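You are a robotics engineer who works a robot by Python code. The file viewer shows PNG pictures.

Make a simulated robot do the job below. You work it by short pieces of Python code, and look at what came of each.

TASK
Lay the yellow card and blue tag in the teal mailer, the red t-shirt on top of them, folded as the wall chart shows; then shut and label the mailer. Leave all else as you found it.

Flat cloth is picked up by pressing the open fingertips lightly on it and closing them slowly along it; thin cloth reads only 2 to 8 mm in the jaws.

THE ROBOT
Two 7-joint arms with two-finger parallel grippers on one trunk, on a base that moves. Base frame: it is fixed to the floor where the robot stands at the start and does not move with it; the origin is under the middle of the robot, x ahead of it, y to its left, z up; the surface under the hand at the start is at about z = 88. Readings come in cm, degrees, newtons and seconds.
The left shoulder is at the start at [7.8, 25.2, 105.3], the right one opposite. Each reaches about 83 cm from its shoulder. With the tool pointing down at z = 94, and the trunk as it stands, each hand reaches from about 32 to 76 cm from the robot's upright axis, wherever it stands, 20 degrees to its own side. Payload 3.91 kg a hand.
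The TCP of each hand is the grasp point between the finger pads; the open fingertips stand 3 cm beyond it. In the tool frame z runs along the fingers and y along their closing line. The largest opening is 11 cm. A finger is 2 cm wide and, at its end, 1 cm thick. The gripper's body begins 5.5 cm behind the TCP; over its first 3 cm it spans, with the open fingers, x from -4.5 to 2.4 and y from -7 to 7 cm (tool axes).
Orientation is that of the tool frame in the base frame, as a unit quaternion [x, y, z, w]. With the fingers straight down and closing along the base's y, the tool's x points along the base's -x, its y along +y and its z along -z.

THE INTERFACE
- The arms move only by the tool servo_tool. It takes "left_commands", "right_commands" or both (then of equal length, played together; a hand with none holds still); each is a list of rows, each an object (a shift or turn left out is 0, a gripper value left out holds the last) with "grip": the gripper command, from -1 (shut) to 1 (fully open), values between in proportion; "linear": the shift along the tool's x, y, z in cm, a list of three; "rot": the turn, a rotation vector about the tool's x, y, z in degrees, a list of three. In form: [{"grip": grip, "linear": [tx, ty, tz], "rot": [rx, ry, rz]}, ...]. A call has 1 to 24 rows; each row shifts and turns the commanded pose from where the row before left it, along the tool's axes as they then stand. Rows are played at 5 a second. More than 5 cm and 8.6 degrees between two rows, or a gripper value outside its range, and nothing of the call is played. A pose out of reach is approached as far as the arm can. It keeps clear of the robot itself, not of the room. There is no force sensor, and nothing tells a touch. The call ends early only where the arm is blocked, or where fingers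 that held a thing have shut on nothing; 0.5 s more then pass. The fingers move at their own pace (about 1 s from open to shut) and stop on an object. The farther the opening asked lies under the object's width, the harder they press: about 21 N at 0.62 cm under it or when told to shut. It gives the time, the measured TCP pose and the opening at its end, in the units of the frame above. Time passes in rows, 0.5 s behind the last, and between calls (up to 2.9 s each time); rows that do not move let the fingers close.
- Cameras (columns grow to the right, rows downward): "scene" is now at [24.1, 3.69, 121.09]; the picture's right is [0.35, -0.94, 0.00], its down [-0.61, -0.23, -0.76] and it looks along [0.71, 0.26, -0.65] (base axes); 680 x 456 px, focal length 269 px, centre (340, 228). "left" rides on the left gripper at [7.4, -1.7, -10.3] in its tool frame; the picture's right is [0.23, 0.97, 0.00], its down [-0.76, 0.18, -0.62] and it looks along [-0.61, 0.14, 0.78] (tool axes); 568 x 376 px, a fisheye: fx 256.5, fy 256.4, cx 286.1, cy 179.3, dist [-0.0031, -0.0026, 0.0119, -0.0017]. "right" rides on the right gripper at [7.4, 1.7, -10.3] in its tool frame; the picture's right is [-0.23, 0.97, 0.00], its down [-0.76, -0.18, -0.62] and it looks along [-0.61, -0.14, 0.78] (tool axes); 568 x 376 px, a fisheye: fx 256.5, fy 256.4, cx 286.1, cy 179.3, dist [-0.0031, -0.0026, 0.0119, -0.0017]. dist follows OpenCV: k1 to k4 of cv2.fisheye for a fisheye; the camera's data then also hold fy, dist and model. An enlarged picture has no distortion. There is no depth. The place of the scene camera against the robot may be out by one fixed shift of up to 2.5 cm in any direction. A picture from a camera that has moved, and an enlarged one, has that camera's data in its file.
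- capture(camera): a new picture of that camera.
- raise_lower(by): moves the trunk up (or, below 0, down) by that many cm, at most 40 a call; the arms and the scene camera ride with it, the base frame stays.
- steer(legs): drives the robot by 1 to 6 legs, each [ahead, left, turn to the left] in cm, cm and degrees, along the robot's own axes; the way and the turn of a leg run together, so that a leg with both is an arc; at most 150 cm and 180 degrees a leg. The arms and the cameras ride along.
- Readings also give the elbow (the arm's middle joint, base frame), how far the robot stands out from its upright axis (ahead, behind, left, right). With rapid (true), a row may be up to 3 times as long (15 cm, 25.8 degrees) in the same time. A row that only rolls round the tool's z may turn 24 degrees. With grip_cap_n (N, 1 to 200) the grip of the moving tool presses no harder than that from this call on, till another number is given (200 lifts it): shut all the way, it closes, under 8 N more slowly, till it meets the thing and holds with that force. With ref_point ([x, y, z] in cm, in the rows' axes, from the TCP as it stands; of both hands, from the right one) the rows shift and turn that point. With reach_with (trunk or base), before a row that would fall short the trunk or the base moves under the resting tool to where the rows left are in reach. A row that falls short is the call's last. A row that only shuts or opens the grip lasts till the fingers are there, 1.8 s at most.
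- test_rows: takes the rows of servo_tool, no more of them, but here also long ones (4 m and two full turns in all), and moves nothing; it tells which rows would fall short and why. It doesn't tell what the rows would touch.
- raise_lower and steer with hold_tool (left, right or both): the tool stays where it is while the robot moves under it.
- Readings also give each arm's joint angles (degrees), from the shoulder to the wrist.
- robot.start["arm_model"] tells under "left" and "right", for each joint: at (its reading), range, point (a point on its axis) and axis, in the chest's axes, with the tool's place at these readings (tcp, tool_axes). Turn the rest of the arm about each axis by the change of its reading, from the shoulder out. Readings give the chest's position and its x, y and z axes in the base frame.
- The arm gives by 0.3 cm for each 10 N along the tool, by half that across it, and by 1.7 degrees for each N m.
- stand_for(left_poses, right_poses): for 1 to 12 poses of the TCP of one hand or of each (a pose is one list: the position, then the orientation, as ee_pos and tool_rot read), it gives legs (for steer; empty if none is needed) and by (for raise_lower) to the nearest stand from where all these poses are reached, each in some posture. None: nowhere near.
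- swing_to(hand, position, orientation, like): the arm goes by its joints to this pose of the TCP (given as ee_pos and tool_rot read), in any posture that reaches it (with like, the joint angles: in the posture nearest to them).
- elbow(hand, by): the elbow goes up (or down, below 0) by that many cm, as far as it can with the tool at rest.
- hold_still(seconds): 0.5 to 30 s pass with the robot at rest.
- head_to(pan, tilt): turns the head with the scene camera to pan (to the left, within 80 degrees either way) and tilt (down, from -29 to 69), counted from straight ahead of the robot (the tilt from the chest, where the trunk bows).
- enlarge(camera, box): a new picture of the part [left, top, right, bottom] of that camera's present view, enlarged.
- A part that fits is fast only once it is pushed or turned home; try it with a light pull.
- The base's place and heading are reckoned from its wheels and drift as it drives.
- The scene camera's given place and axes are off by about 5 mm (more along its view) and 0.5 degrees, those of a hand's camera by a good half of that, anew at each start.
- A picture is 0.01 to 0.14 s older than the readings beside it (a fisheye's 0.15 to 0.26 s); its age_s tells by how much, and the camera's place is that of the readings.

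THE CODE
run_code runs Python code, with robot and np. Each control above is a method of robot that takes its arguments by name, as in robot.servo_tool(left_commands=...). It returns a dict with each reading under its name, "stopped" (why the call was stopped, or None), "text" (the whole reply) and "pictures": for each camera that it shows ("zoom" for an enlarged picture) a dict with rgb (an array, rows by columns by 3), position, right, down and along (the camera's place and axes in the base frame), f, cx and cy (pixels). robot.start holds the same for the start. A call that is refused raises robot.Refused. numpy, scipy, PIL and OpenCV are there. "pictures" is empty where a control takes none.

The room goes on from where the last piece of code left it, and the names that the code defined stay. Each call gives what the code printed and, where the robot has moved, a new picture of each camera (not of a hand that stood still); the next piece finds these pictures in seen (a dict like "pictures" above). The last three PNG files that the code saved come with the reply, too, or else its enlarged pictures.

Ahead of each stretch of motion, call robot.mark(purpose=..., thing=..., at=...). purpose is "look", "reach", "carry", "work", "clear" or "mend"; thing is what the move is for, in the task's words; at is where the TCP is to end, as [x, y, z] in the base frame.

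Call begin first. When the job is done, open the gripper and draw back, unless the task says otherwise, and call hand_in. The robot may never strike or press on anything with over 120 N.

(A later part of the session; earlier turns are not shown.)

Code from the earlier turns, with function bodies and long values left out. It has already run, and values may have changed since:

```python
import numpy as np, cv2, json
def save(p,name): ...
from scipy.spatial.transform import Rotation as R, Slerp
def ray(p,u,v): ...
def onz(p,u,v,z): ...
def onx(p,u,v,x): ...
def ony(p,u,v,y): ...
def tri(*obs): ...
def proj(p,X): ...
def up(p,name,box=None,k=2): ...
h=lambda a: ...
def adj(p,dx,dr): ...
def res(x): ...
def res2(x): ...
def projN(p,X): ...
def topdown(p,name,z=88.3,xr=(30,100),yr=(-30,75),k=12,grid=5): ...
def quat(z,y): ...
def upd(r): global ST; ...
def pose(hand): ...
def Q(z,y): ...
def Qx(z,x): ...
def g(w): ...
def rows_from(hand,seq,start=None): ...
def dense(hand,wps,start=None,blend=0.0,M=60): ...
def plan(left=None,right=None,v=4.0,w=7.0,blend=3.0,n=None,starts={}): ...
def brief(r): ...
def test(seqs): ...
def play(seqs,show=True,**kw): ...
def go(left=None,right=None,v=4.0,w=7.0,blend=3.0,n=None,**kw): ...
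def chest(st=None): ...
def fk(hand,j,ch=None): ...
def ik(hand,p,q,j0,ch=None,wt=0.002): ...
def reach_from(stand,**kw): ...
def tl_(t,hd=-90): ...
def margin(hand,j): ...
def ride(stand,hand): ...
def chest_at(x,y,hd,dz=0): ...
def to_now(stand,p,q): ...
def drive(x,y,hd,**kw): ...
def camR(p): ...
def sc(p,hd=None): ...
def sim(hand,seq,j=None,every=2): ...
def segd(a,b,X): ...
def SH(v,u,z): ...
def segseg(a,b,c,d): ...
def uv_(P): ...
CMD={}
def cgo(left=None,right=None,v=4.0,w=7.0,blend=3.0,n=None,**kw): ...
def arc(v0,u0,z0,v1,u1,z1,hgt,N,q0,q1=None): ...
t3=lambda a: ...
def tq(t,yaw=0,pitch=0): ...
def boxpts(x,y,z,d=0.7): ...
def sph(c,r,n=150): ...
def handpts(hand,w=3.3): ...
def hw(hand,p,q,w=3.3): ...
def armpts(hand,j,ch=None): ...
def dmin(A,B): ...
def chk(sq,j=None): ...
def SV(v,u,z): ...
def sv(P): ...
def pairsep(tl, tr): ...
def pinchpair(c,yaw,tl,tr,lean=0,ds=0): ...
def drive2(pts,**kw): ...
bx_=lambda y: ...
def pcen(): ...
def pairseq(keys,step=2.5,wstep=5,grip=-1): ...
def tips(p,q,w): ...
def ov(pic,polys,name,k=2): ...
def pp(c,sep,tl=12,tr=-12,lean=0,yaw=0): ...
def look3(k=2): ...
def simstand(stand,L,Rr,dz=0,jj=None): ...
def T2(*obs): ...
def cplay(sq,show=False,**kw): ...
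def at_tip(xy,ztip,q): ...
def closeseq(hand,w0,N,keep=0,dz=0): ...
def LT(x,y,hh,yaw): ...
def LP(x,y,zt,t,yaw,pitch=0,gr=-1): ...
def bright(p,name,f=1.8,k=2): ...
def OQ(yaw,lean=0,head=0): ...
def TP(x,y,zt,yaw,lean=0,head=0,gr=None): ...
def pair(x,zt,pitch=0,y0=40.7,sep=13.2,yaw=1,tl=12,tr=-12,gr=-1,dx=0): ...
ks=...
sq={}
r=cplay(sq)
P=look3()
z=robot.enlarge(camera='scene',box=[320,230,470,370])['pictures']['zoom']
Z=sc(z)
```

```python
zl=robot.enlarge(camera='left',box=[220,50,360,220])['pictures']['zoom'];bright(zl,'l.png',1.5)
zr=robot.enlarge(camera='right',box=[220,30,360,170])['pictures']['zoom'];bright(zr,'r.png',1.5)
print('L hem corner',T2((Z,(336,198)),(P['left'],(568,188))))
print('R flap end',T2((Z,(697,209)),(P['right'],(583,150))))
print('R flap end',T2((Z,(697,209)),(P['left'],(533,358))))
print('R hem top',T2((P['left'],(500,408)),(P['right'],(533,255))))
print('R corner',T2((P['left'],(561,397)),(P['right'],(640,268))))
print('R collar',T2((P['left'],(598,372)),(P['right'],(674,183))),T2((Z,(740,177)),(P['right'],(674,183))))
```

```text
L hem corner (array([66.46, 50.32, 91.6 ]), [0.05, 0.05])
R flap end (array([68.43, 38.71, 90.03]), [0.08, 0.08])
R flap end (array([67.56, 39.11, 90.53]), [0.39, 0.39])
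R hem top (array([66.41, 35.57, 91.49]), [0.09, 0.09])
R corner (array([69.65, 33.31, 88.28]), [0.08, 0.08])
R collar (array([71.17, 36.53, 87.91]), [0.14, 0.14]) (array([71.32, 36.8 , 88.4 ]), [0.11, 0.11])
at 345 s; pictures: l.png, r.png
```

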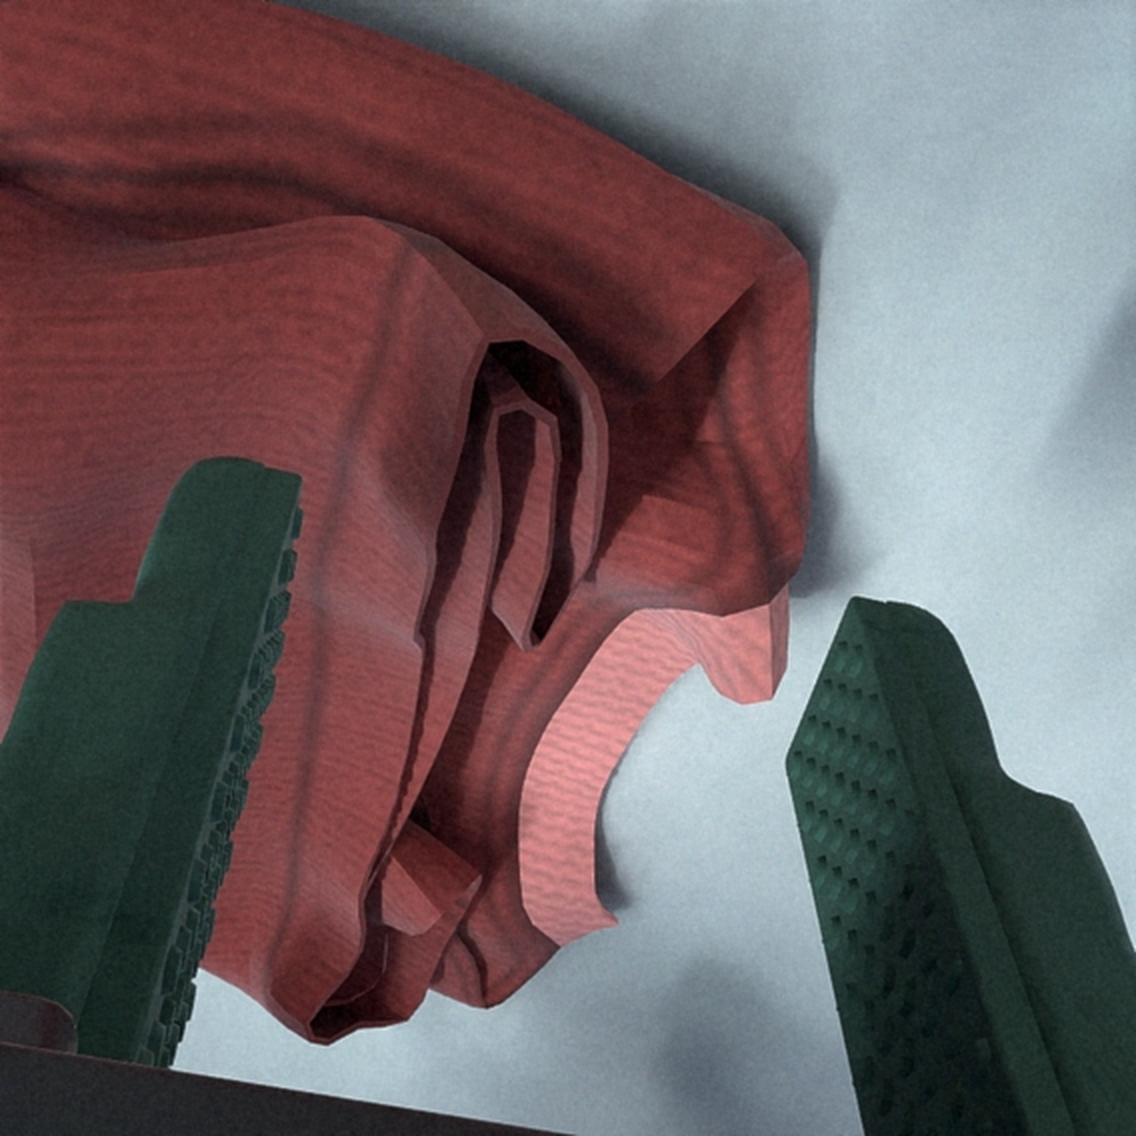

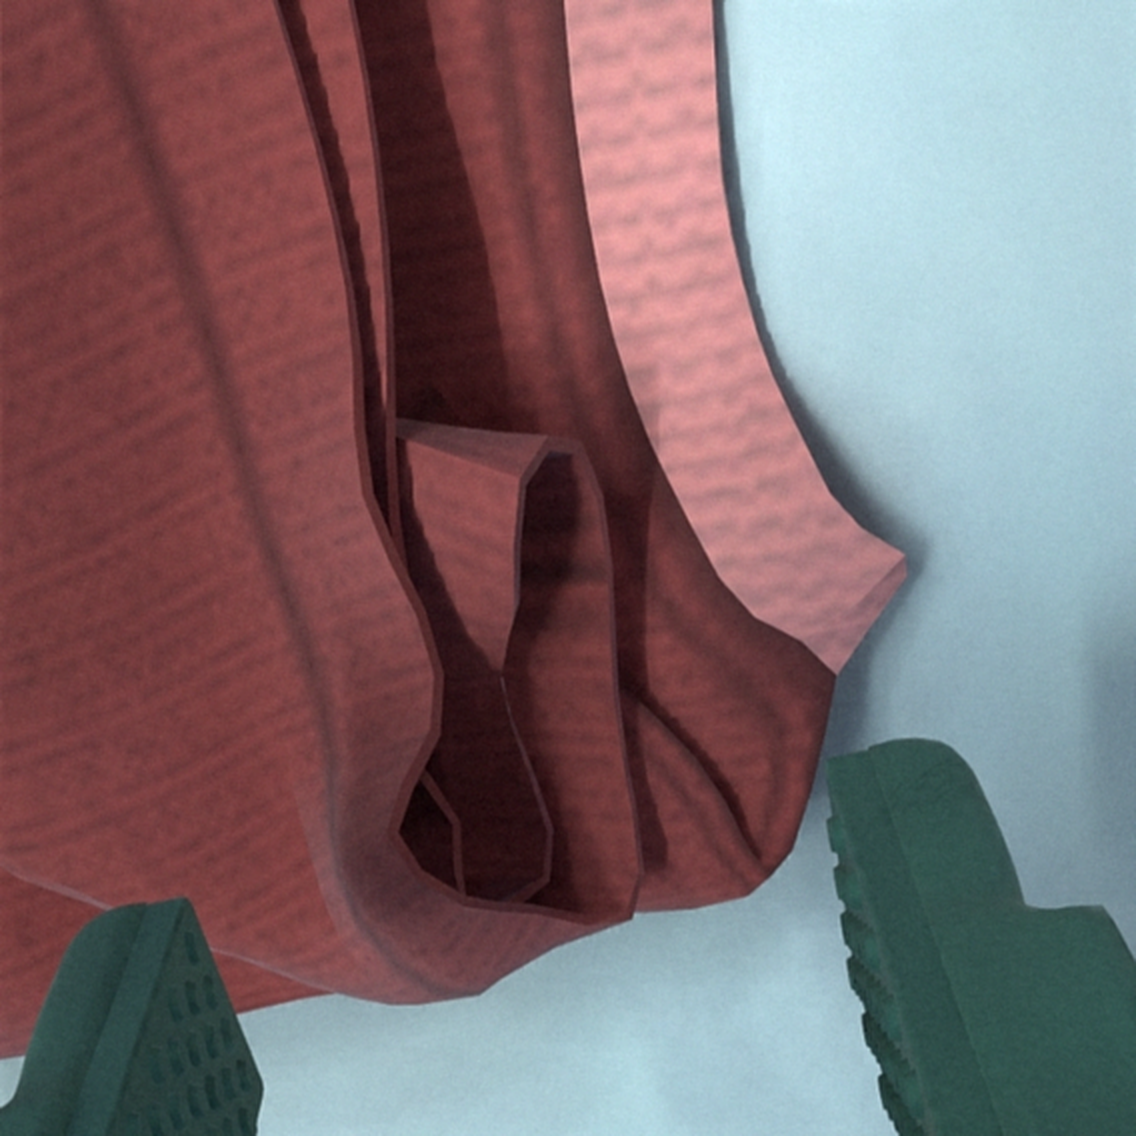

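```python
def NP(N,w,t,pitch,yaw=2.3,gr=None):
    """pose whose near finger's inner tip edge (middle) is at N"""
    q=tq(t,yaw,pitch);return (np.array(N,float)+q.apply([0,w/2,-3]),q,g(w) if gr is None else gr)
NL=np.array([64.7,48.6,88.98]);NR=np.array([65.1,35.0,89.2]);wL,wR=4.8,5.5
a=NP(NL,wL,13,-8.2);b=NP(NR,wR,-8,-7)
ov(P['left'],tips(a[0],a[1],wL),'l.png');ov(P['right'],tips(b[0],b[1],wR),'r.png')
sq=plan([NP(NL+[0,0,3.6],wL,13,-8.2),a],[NP(NR+[0,0,3.6],wR,-8,-7),b],v=1.0,w=4,blend=0.5,starts=dict(CMD));test(sq);chk(sq)
```

```text
TEST 7 rows: every row is in reach
clear [4.0, 3.9, 3.9, 3.9, 3.9, 3.9, 3.9]
{'left': array([ 108.,   12., -106.,   69.,  109.,  -68.,  -36.]), 'right': array([ 110.,   25., -106.,   76.,  -75.,   73.,  -43.])}
at 345 s; pictures: scene, l.png, r.png
```

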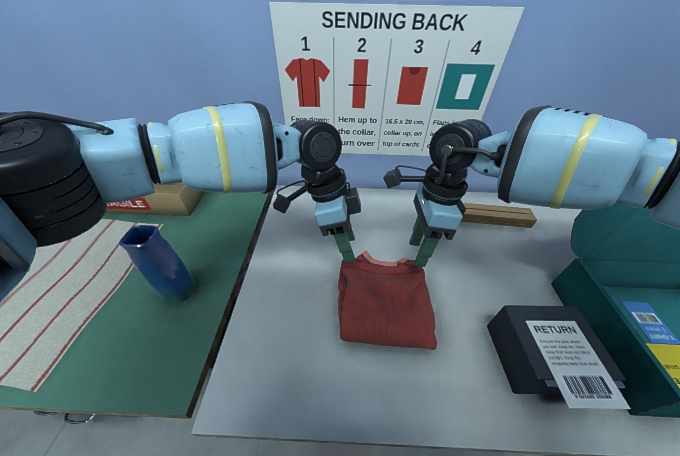

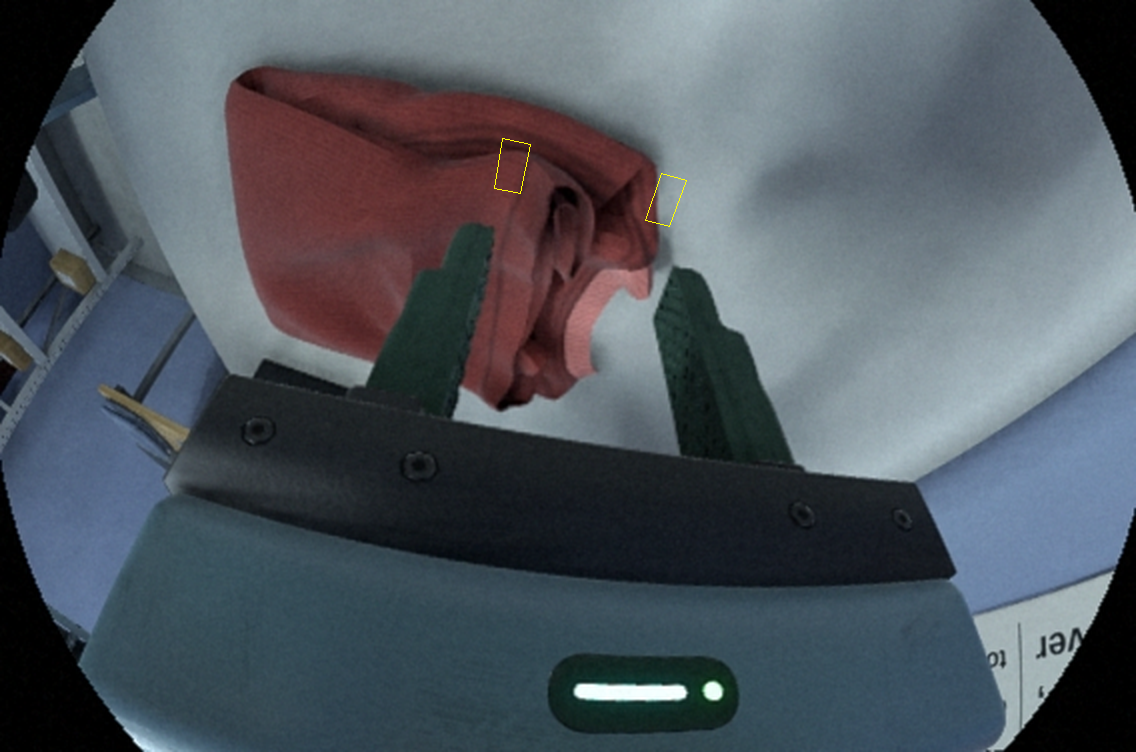

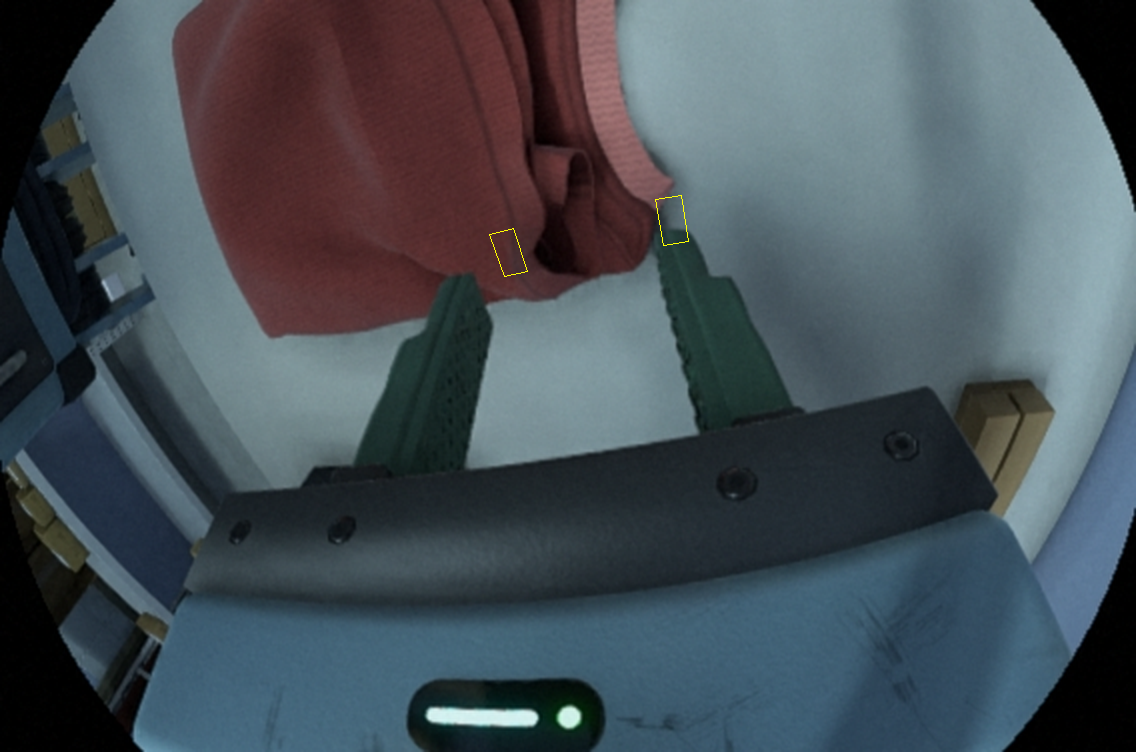

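```python
NL=np.array([64.7,48.45,88.98]);NR=np.array([65.1,35.0,89.2]);wL,wR=5.2,5.85
pL,pR=-7.6,-6.6
sq=plan([NP(NL+[0,0,3.8],wL,13,pL),NP(NL,wL,13,pL)],[NP(NR+[0,0,3.8],wR,-8,pR),NP(NR,wR,-8,pR)],v=1.0,w=4,blend=0.5,starts=dict(CMD))
robot.mark(purpose='reach',thing='red t-shirt, collar end for turning it over',at=list(sq['left'][-1][0].round(1)))
r=cplay(sq)
P=look3()
zl=robot.enlarge(camera='left',box=[200,50,380,230])['pictures']['zoom'];bright(zl,'l.png',1.5)
zr=robot.enlarge(camera='right',box=[200,50,380,230])['pictures']['zoom'];bright(zr,'r.png',1.5)
z=robot.enlarge(camera='scene',box=[320,230,470,370])['pictures']['zoom'];Z=sc(z);bright(z,'s.png',1.3)
```

```text
left at [67.53 49.17 91.66] err [-0.1  -0.07  0.13] 0.3 w 5.02 | right at [68.28 34.77 91.87] err [-0.08  0.06  0.06] 0.2 w 5.85 |
at 347 s; pictures: scene, right, left, l.png, r.png, s.png
```

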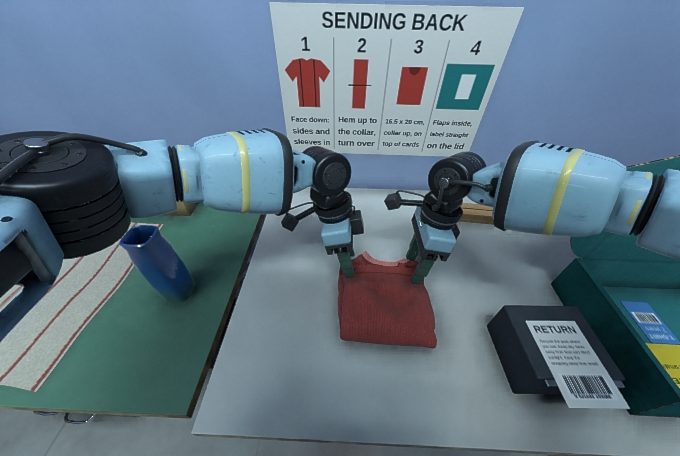

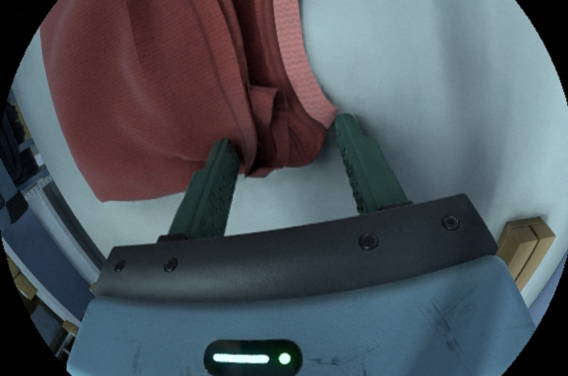

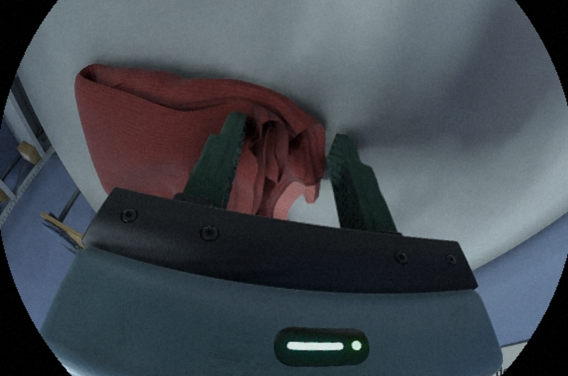

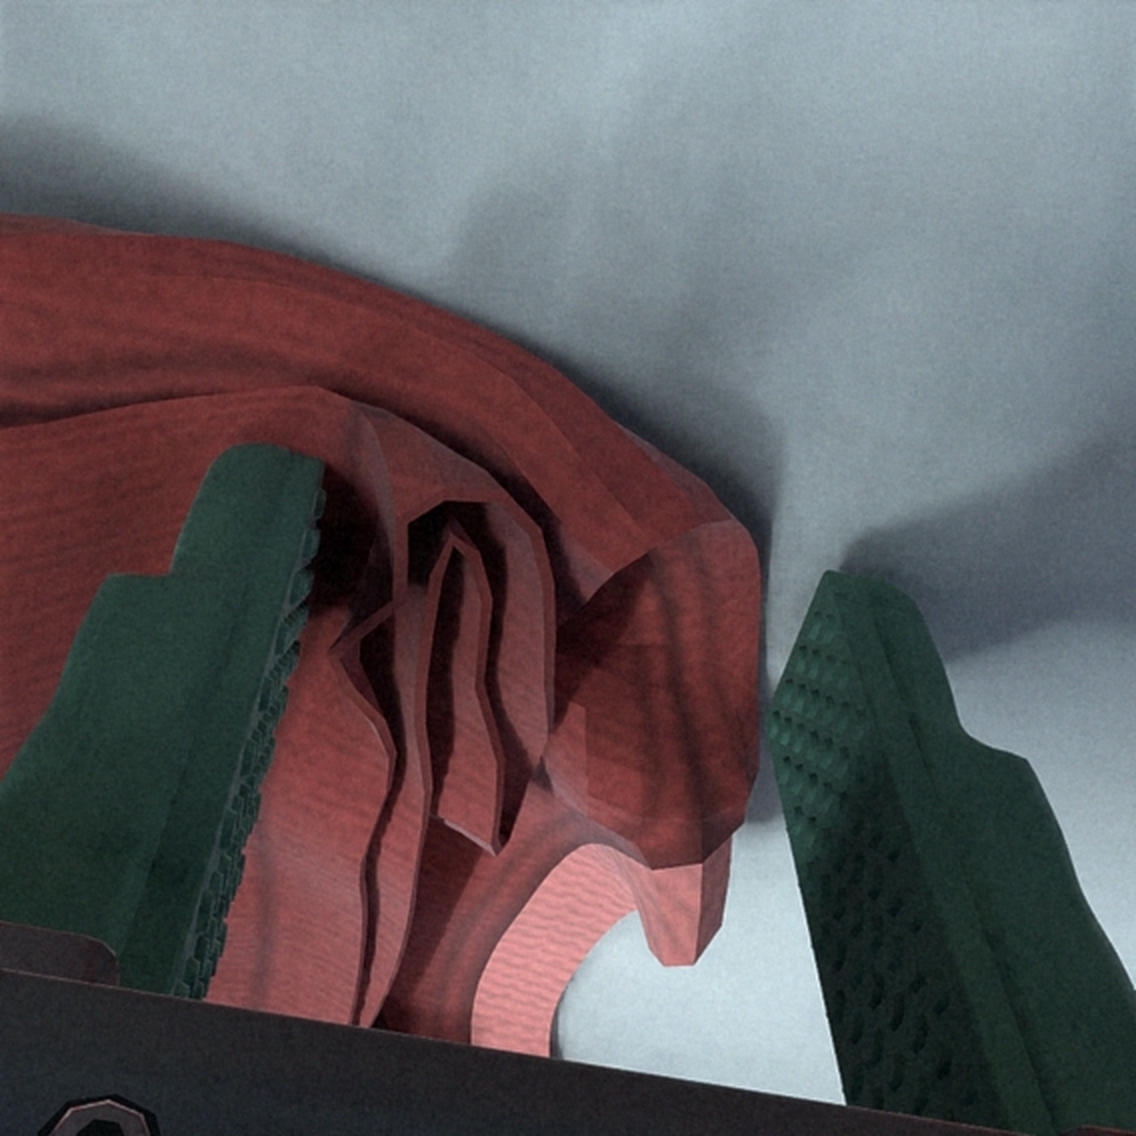

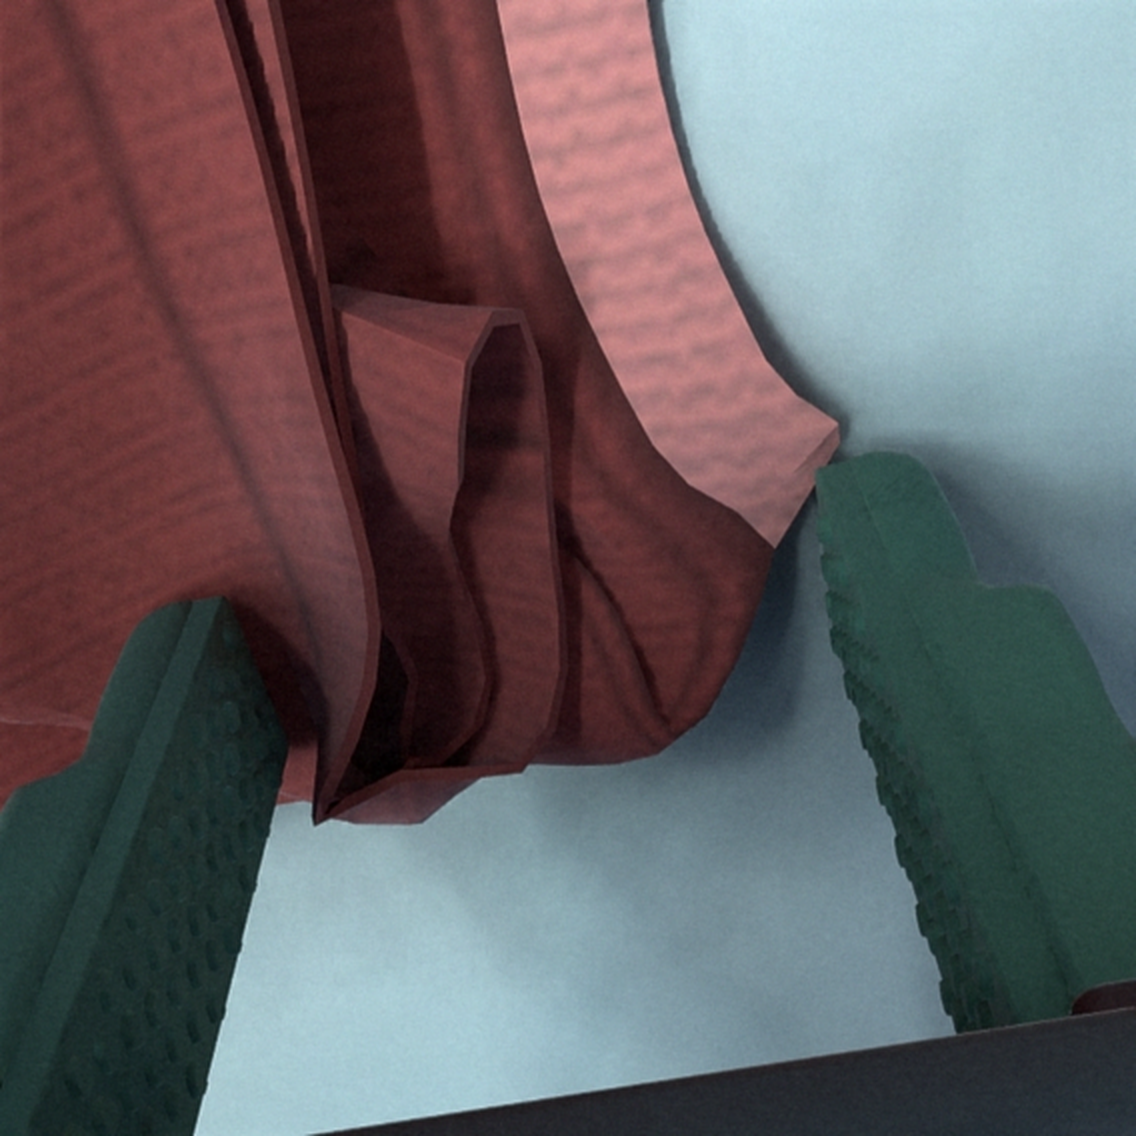

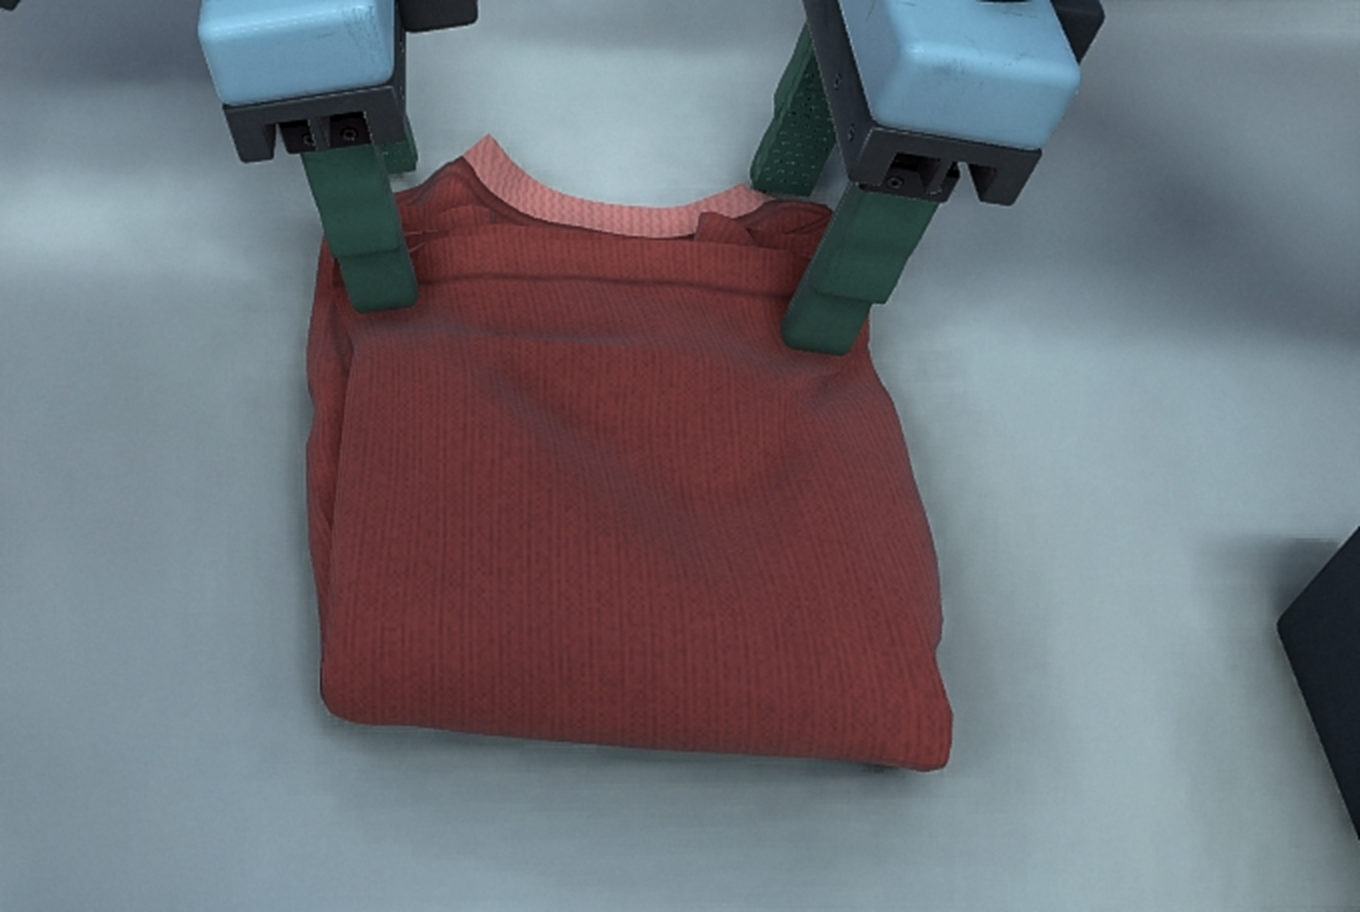

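```python
robot.mark(purpose='work',thing='red t-shirt, gather the collar end in both hands',at=[65.9,49.1,91.6])
NL2=NL-[0,0,0.12];NR2=NR-[0,0,0.12]
def pit(w,p0): return -min(13,max(-p0,np.degrees(np.arcsin(0.66/(w+1)))))
sq={'left':[NP(NL2,w,13,pit(w,pL)) for w in np.linspace(5.05,3.0,7)[1:]],'right':[NP(NR2,w,-8,pit(w,pR)) for w in np.linspace(5.85,3.0,7)[1:]]}
r=cplay(sq)
P=look3()
zl=robot.enlarge(camera='left',box=[200,50,380,230])['pictures']['zoom'];bright(zl,'l.png',1.5)
zr=robot.enlarge(camera='right',box=[200,50,380,230])['pictures']['zoom'];bright(zr,'r.png',1.5)
z=robot.enlarge(camera='scene',box=[320,230,470,370])['pictures']['zoom'];Z=sc(z);bright(z,'s.png',1.3)
```

```text
left at [66.55 49.12 91.57] err [-0.08 -0.08  0.07] 0.4 w 2.86 | right at [67.04 34.76 91.84] err [-0.04  0.1   0.08] 0.2 w 2.87 |
at 349 s; pictures: scene, right, left, l.png, r.png, s.png
```

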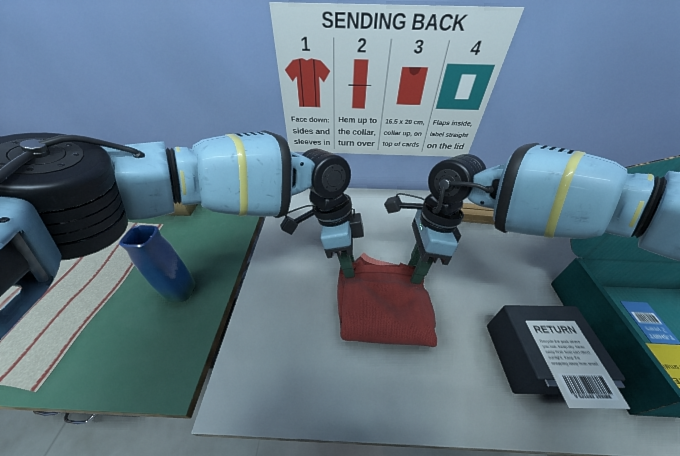

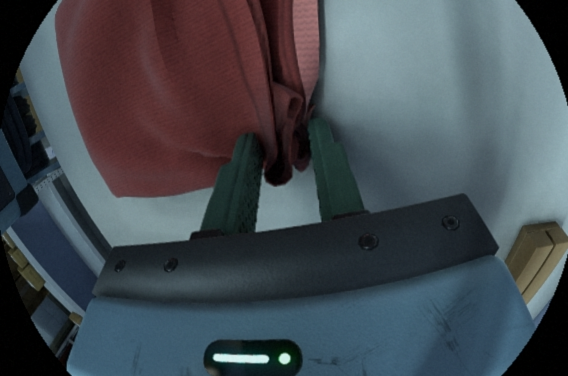

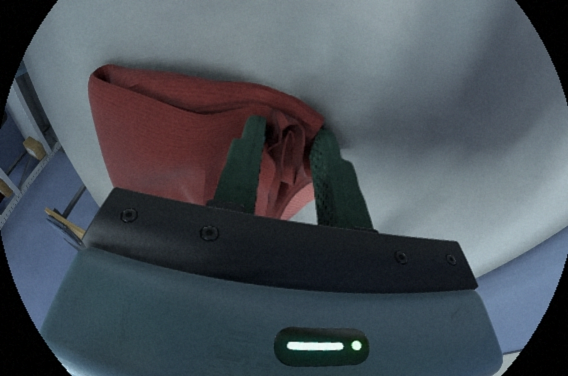

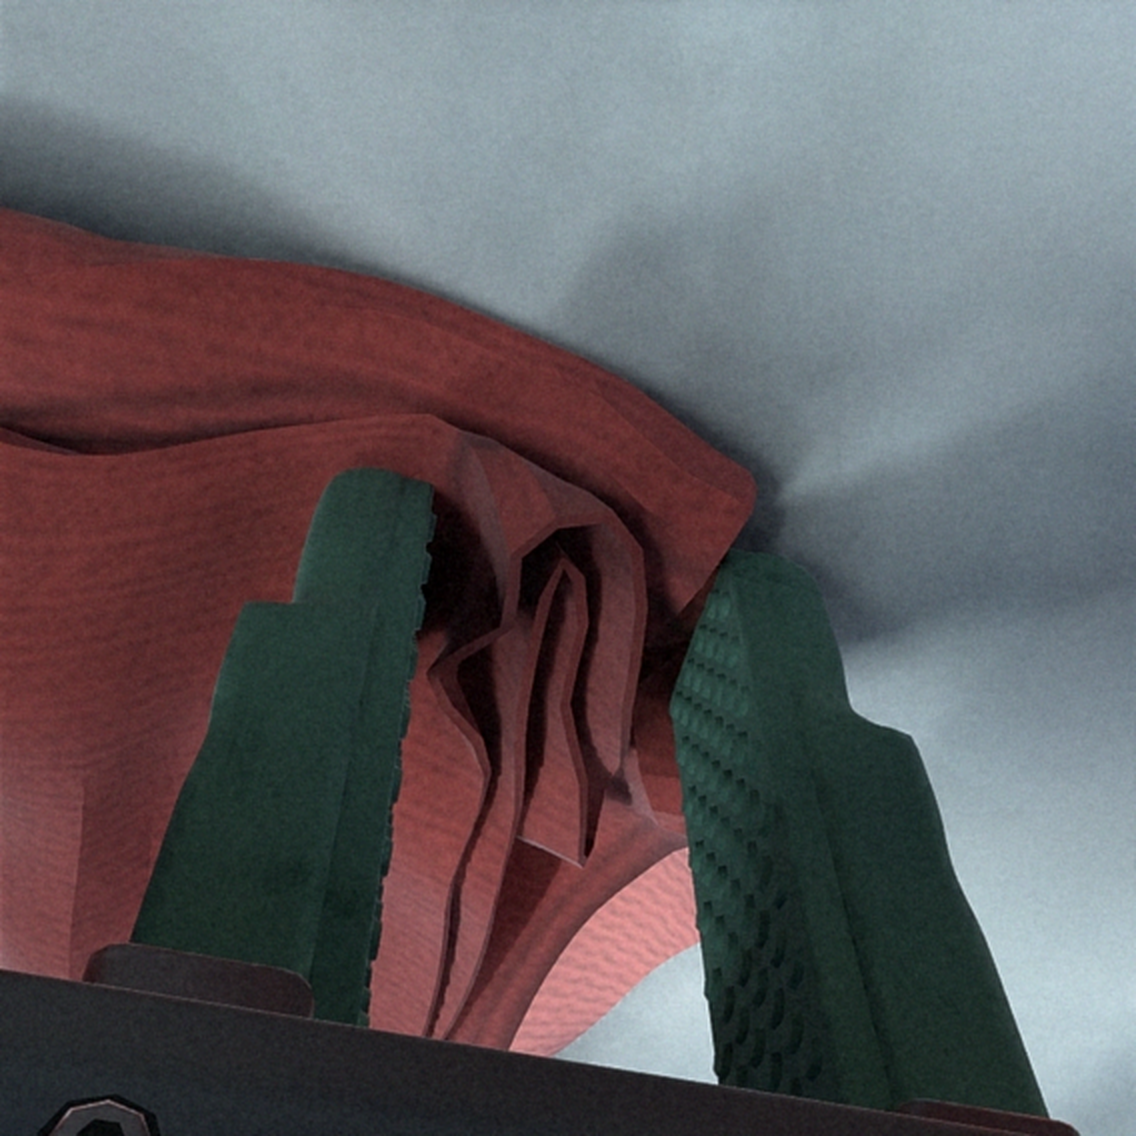

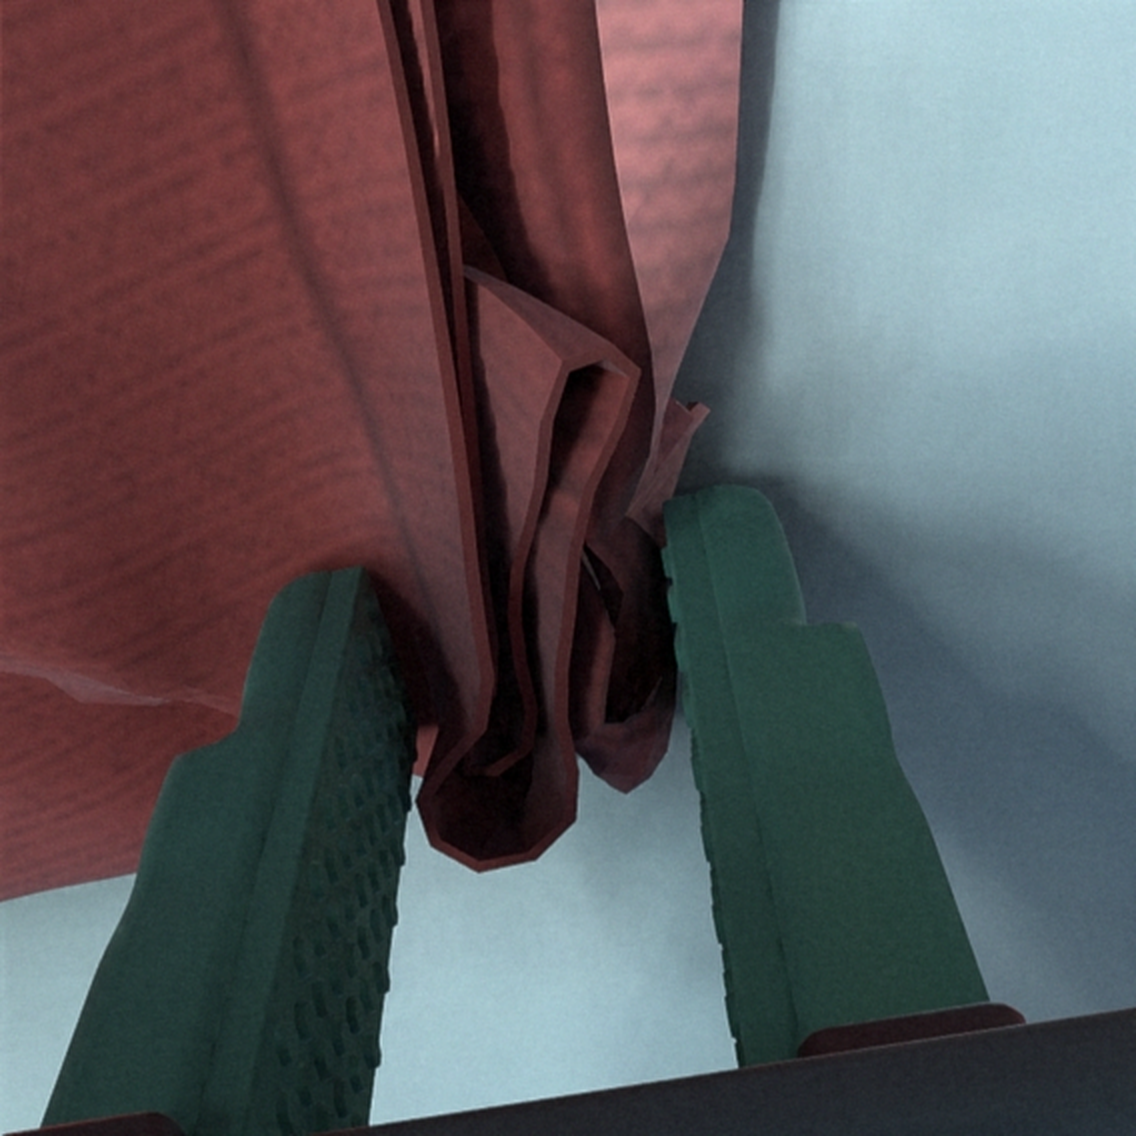

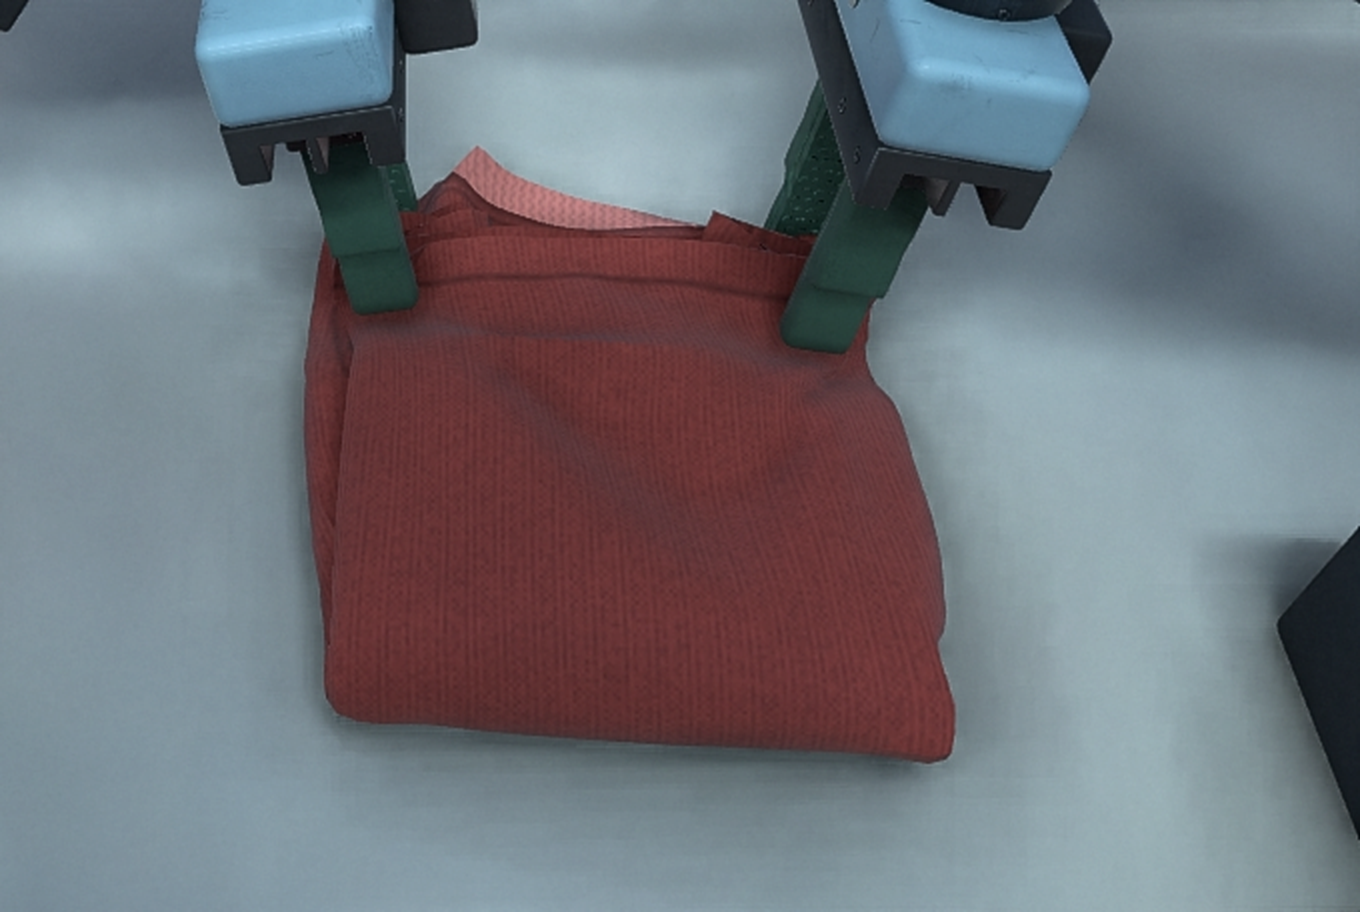

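```python
NL3=NL2-[0,0,0.16];NR3=NR2-[0,0,0.05]
ws=[2.8,2.4,2.0,1.6,1.0,0.9]
sq={'left':[NP(NL3,w,13,pit(w,pL),gr=None if w>1.2 else -1) for w in ws],'right':[NP(NR3,w,-8,pit(w,pR),gr=None if w>1.2 else -1) for w in ws]}
r=cplay(sq)
P=look3()
zl=robot.enlarge(camera='left',box=[200,50,380,230])['pictures']['zoom'];bright(zl,'l.png',1.5)
zr=robot.enlarge(camera='right',box=[200,50,380,230])['pictures']['zoom'];bright(zr,'r.png',1.5)
z=robot.enlarge(camera='scene',box=[320,230,470,370])['pictures']['zoom'];Z=sc(z);bright(z,'s.png',1.3)
```

```text
left at [65.74 49.03 91.58] err [-0.03 -0.14  0.13] 0.5 w 0.83 | right at [66.25 34.75 92.05] err [0.03 0.12 0.23] 0.4 w 0.87 |
at 350 s; pictures: scene, right, left, l.png, r.png, s.png
```

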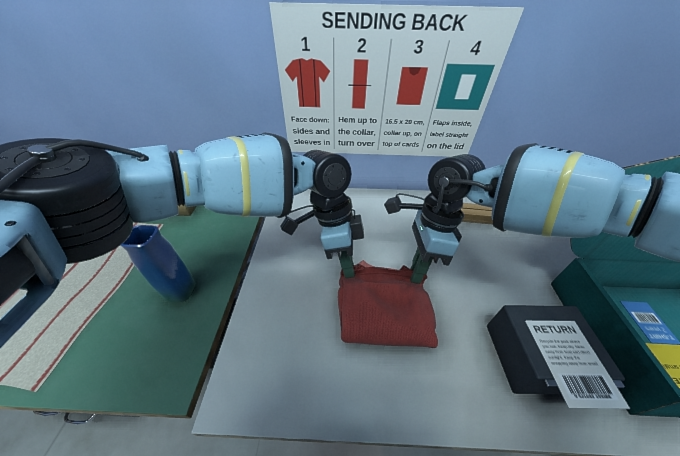

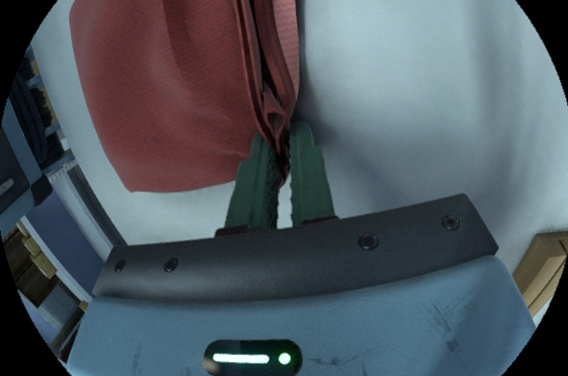

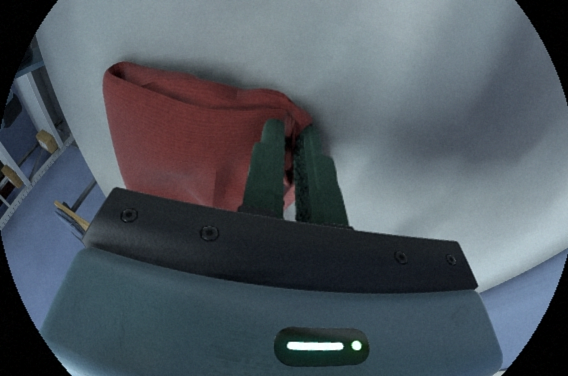

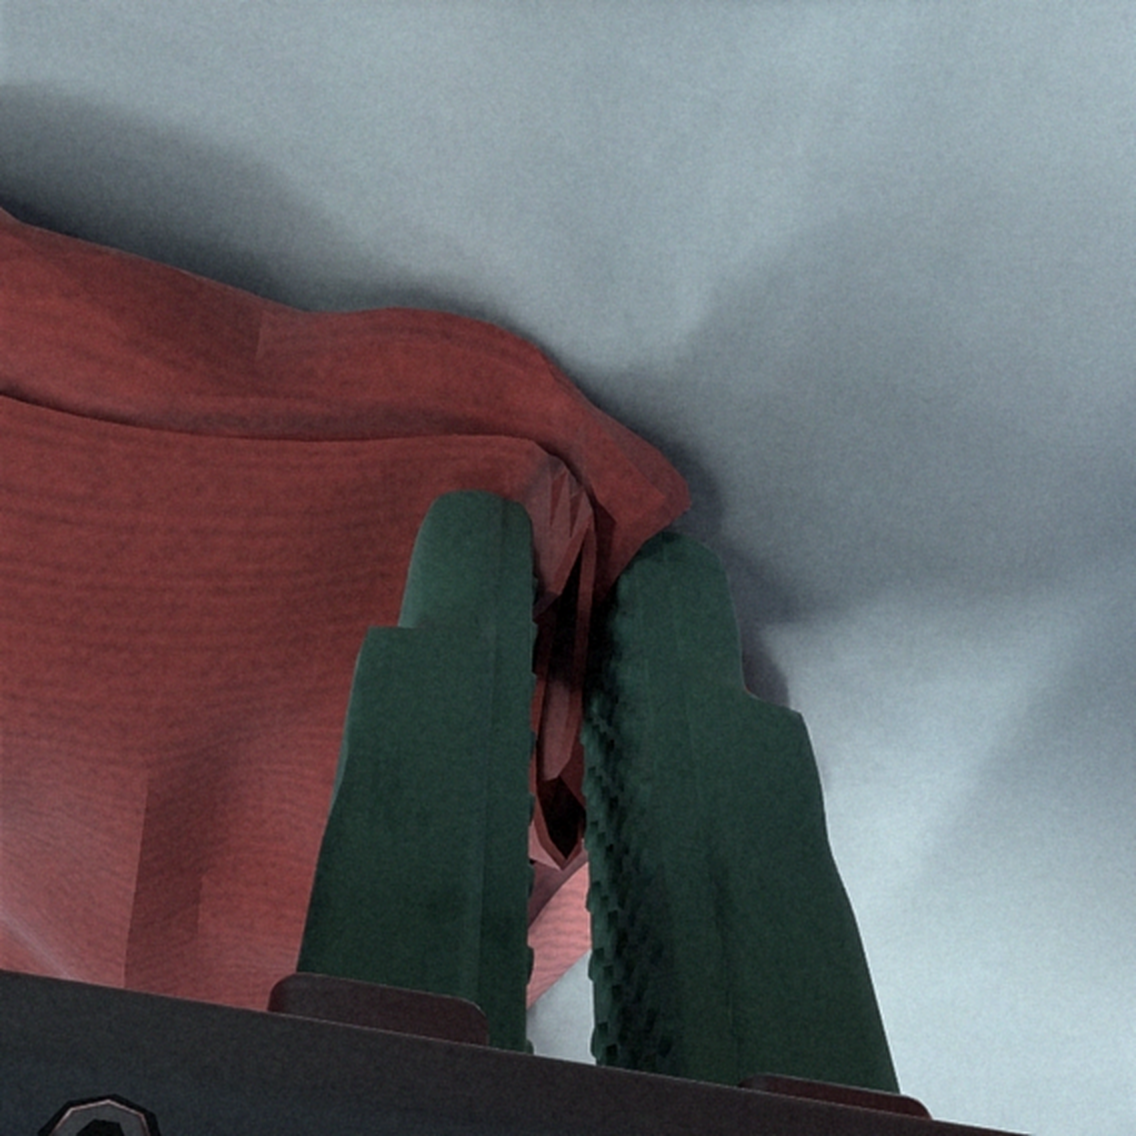

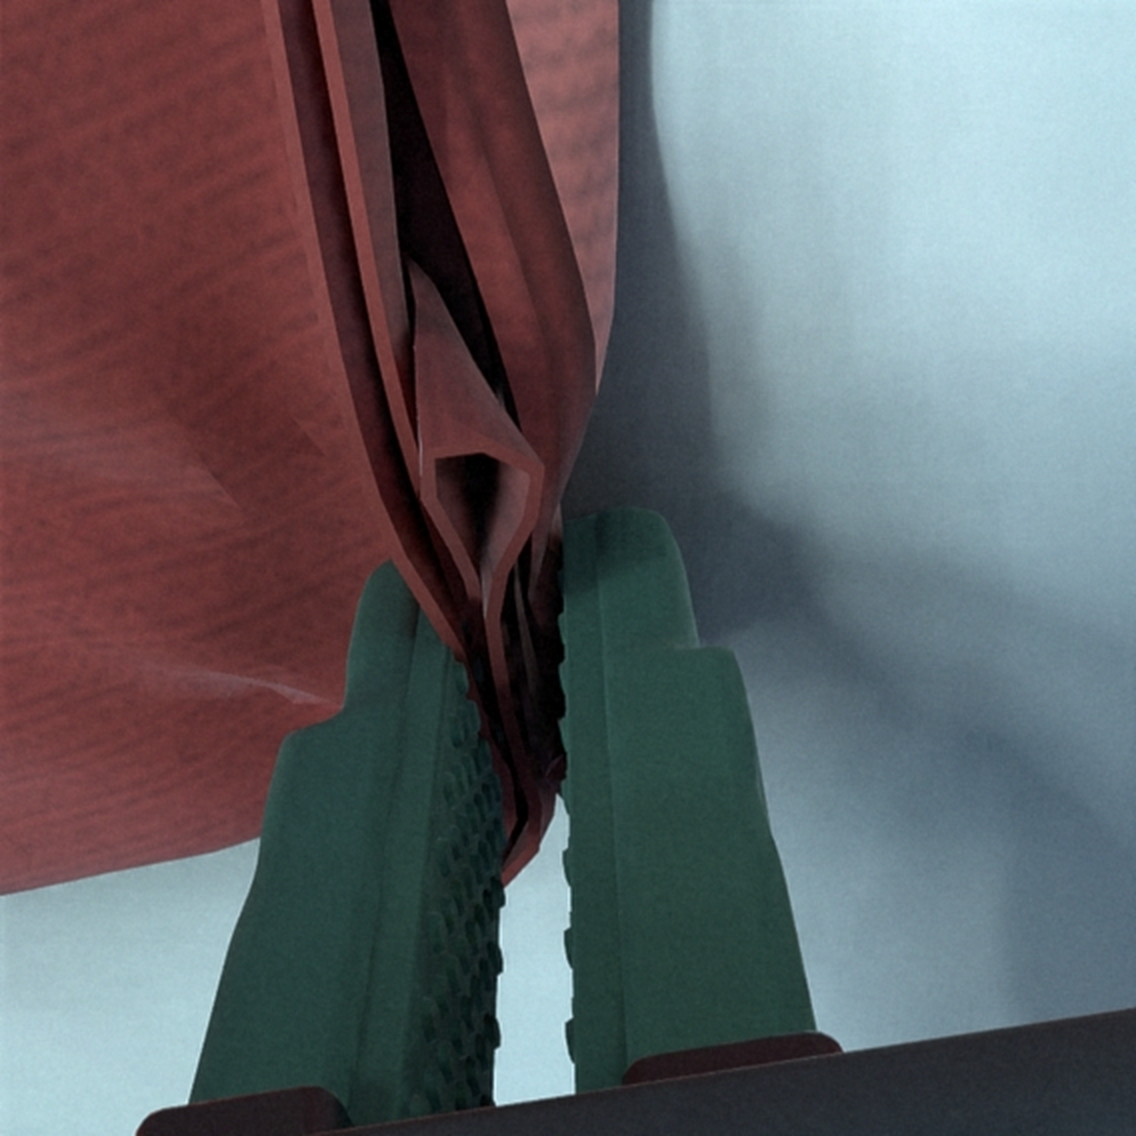

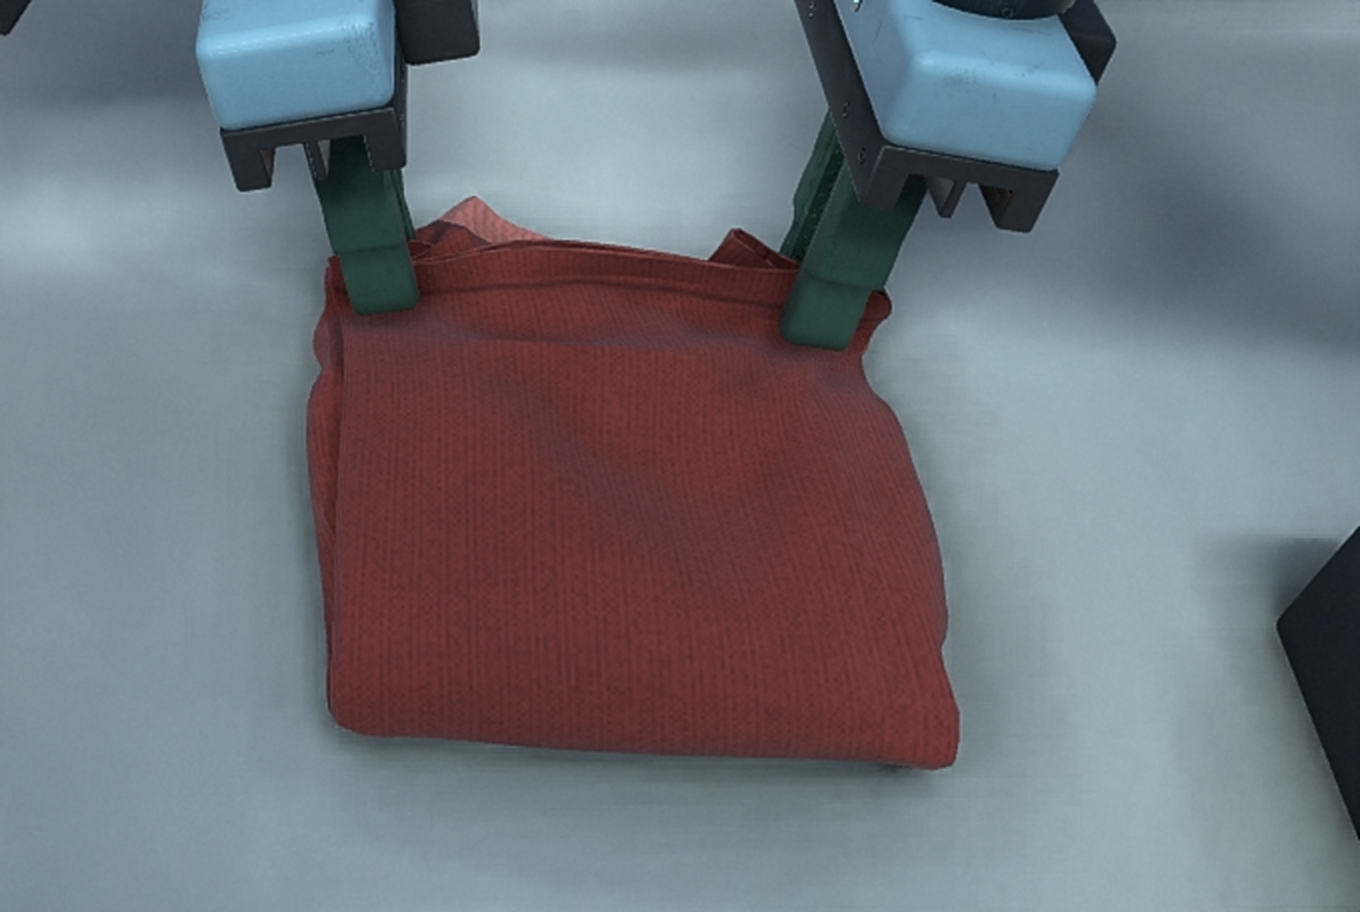

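```python
robot.mark(purpose='carry',thing='red t-shirt, turn over into the mailer',at=[60,49,110])
pl0,ql0=CMD['left'];pr0,qr0=CMD['right']
r=cgo(left=[(pl0+[-0.4,0,3.5],ql0,-1)],right=[(pr0+[-0.4,0,3.5],qr0,-1)],v=1.5)
P=look3()
zl=robot.enlarge(camera='left',box=[170,40,390,230])['pictures']['zoom'];bright(zl,'l.png',1.5)
zr=robot.enlarge(camera='right',box=[200,0,400,220])['pictures']['zoom'];bright(zr,'r.png',1.5)
z=robot.enlarge(camera='scene',box=[320,230,470,370])['pictures']['zoom'];Z=sc(z);bright(z,'s.png',1.3)
```

```text
left at [65.27 49.13 95.  ] err [-0.1  -0.04  0.05] 0.4 w 0.77 | right at [65.81 34.69 95.37] err [-0.01  0.06  0.05] 0.3 w 0.78 |
at 351 s; pictures: scene, right, left, l.png, r.png, s.png
```

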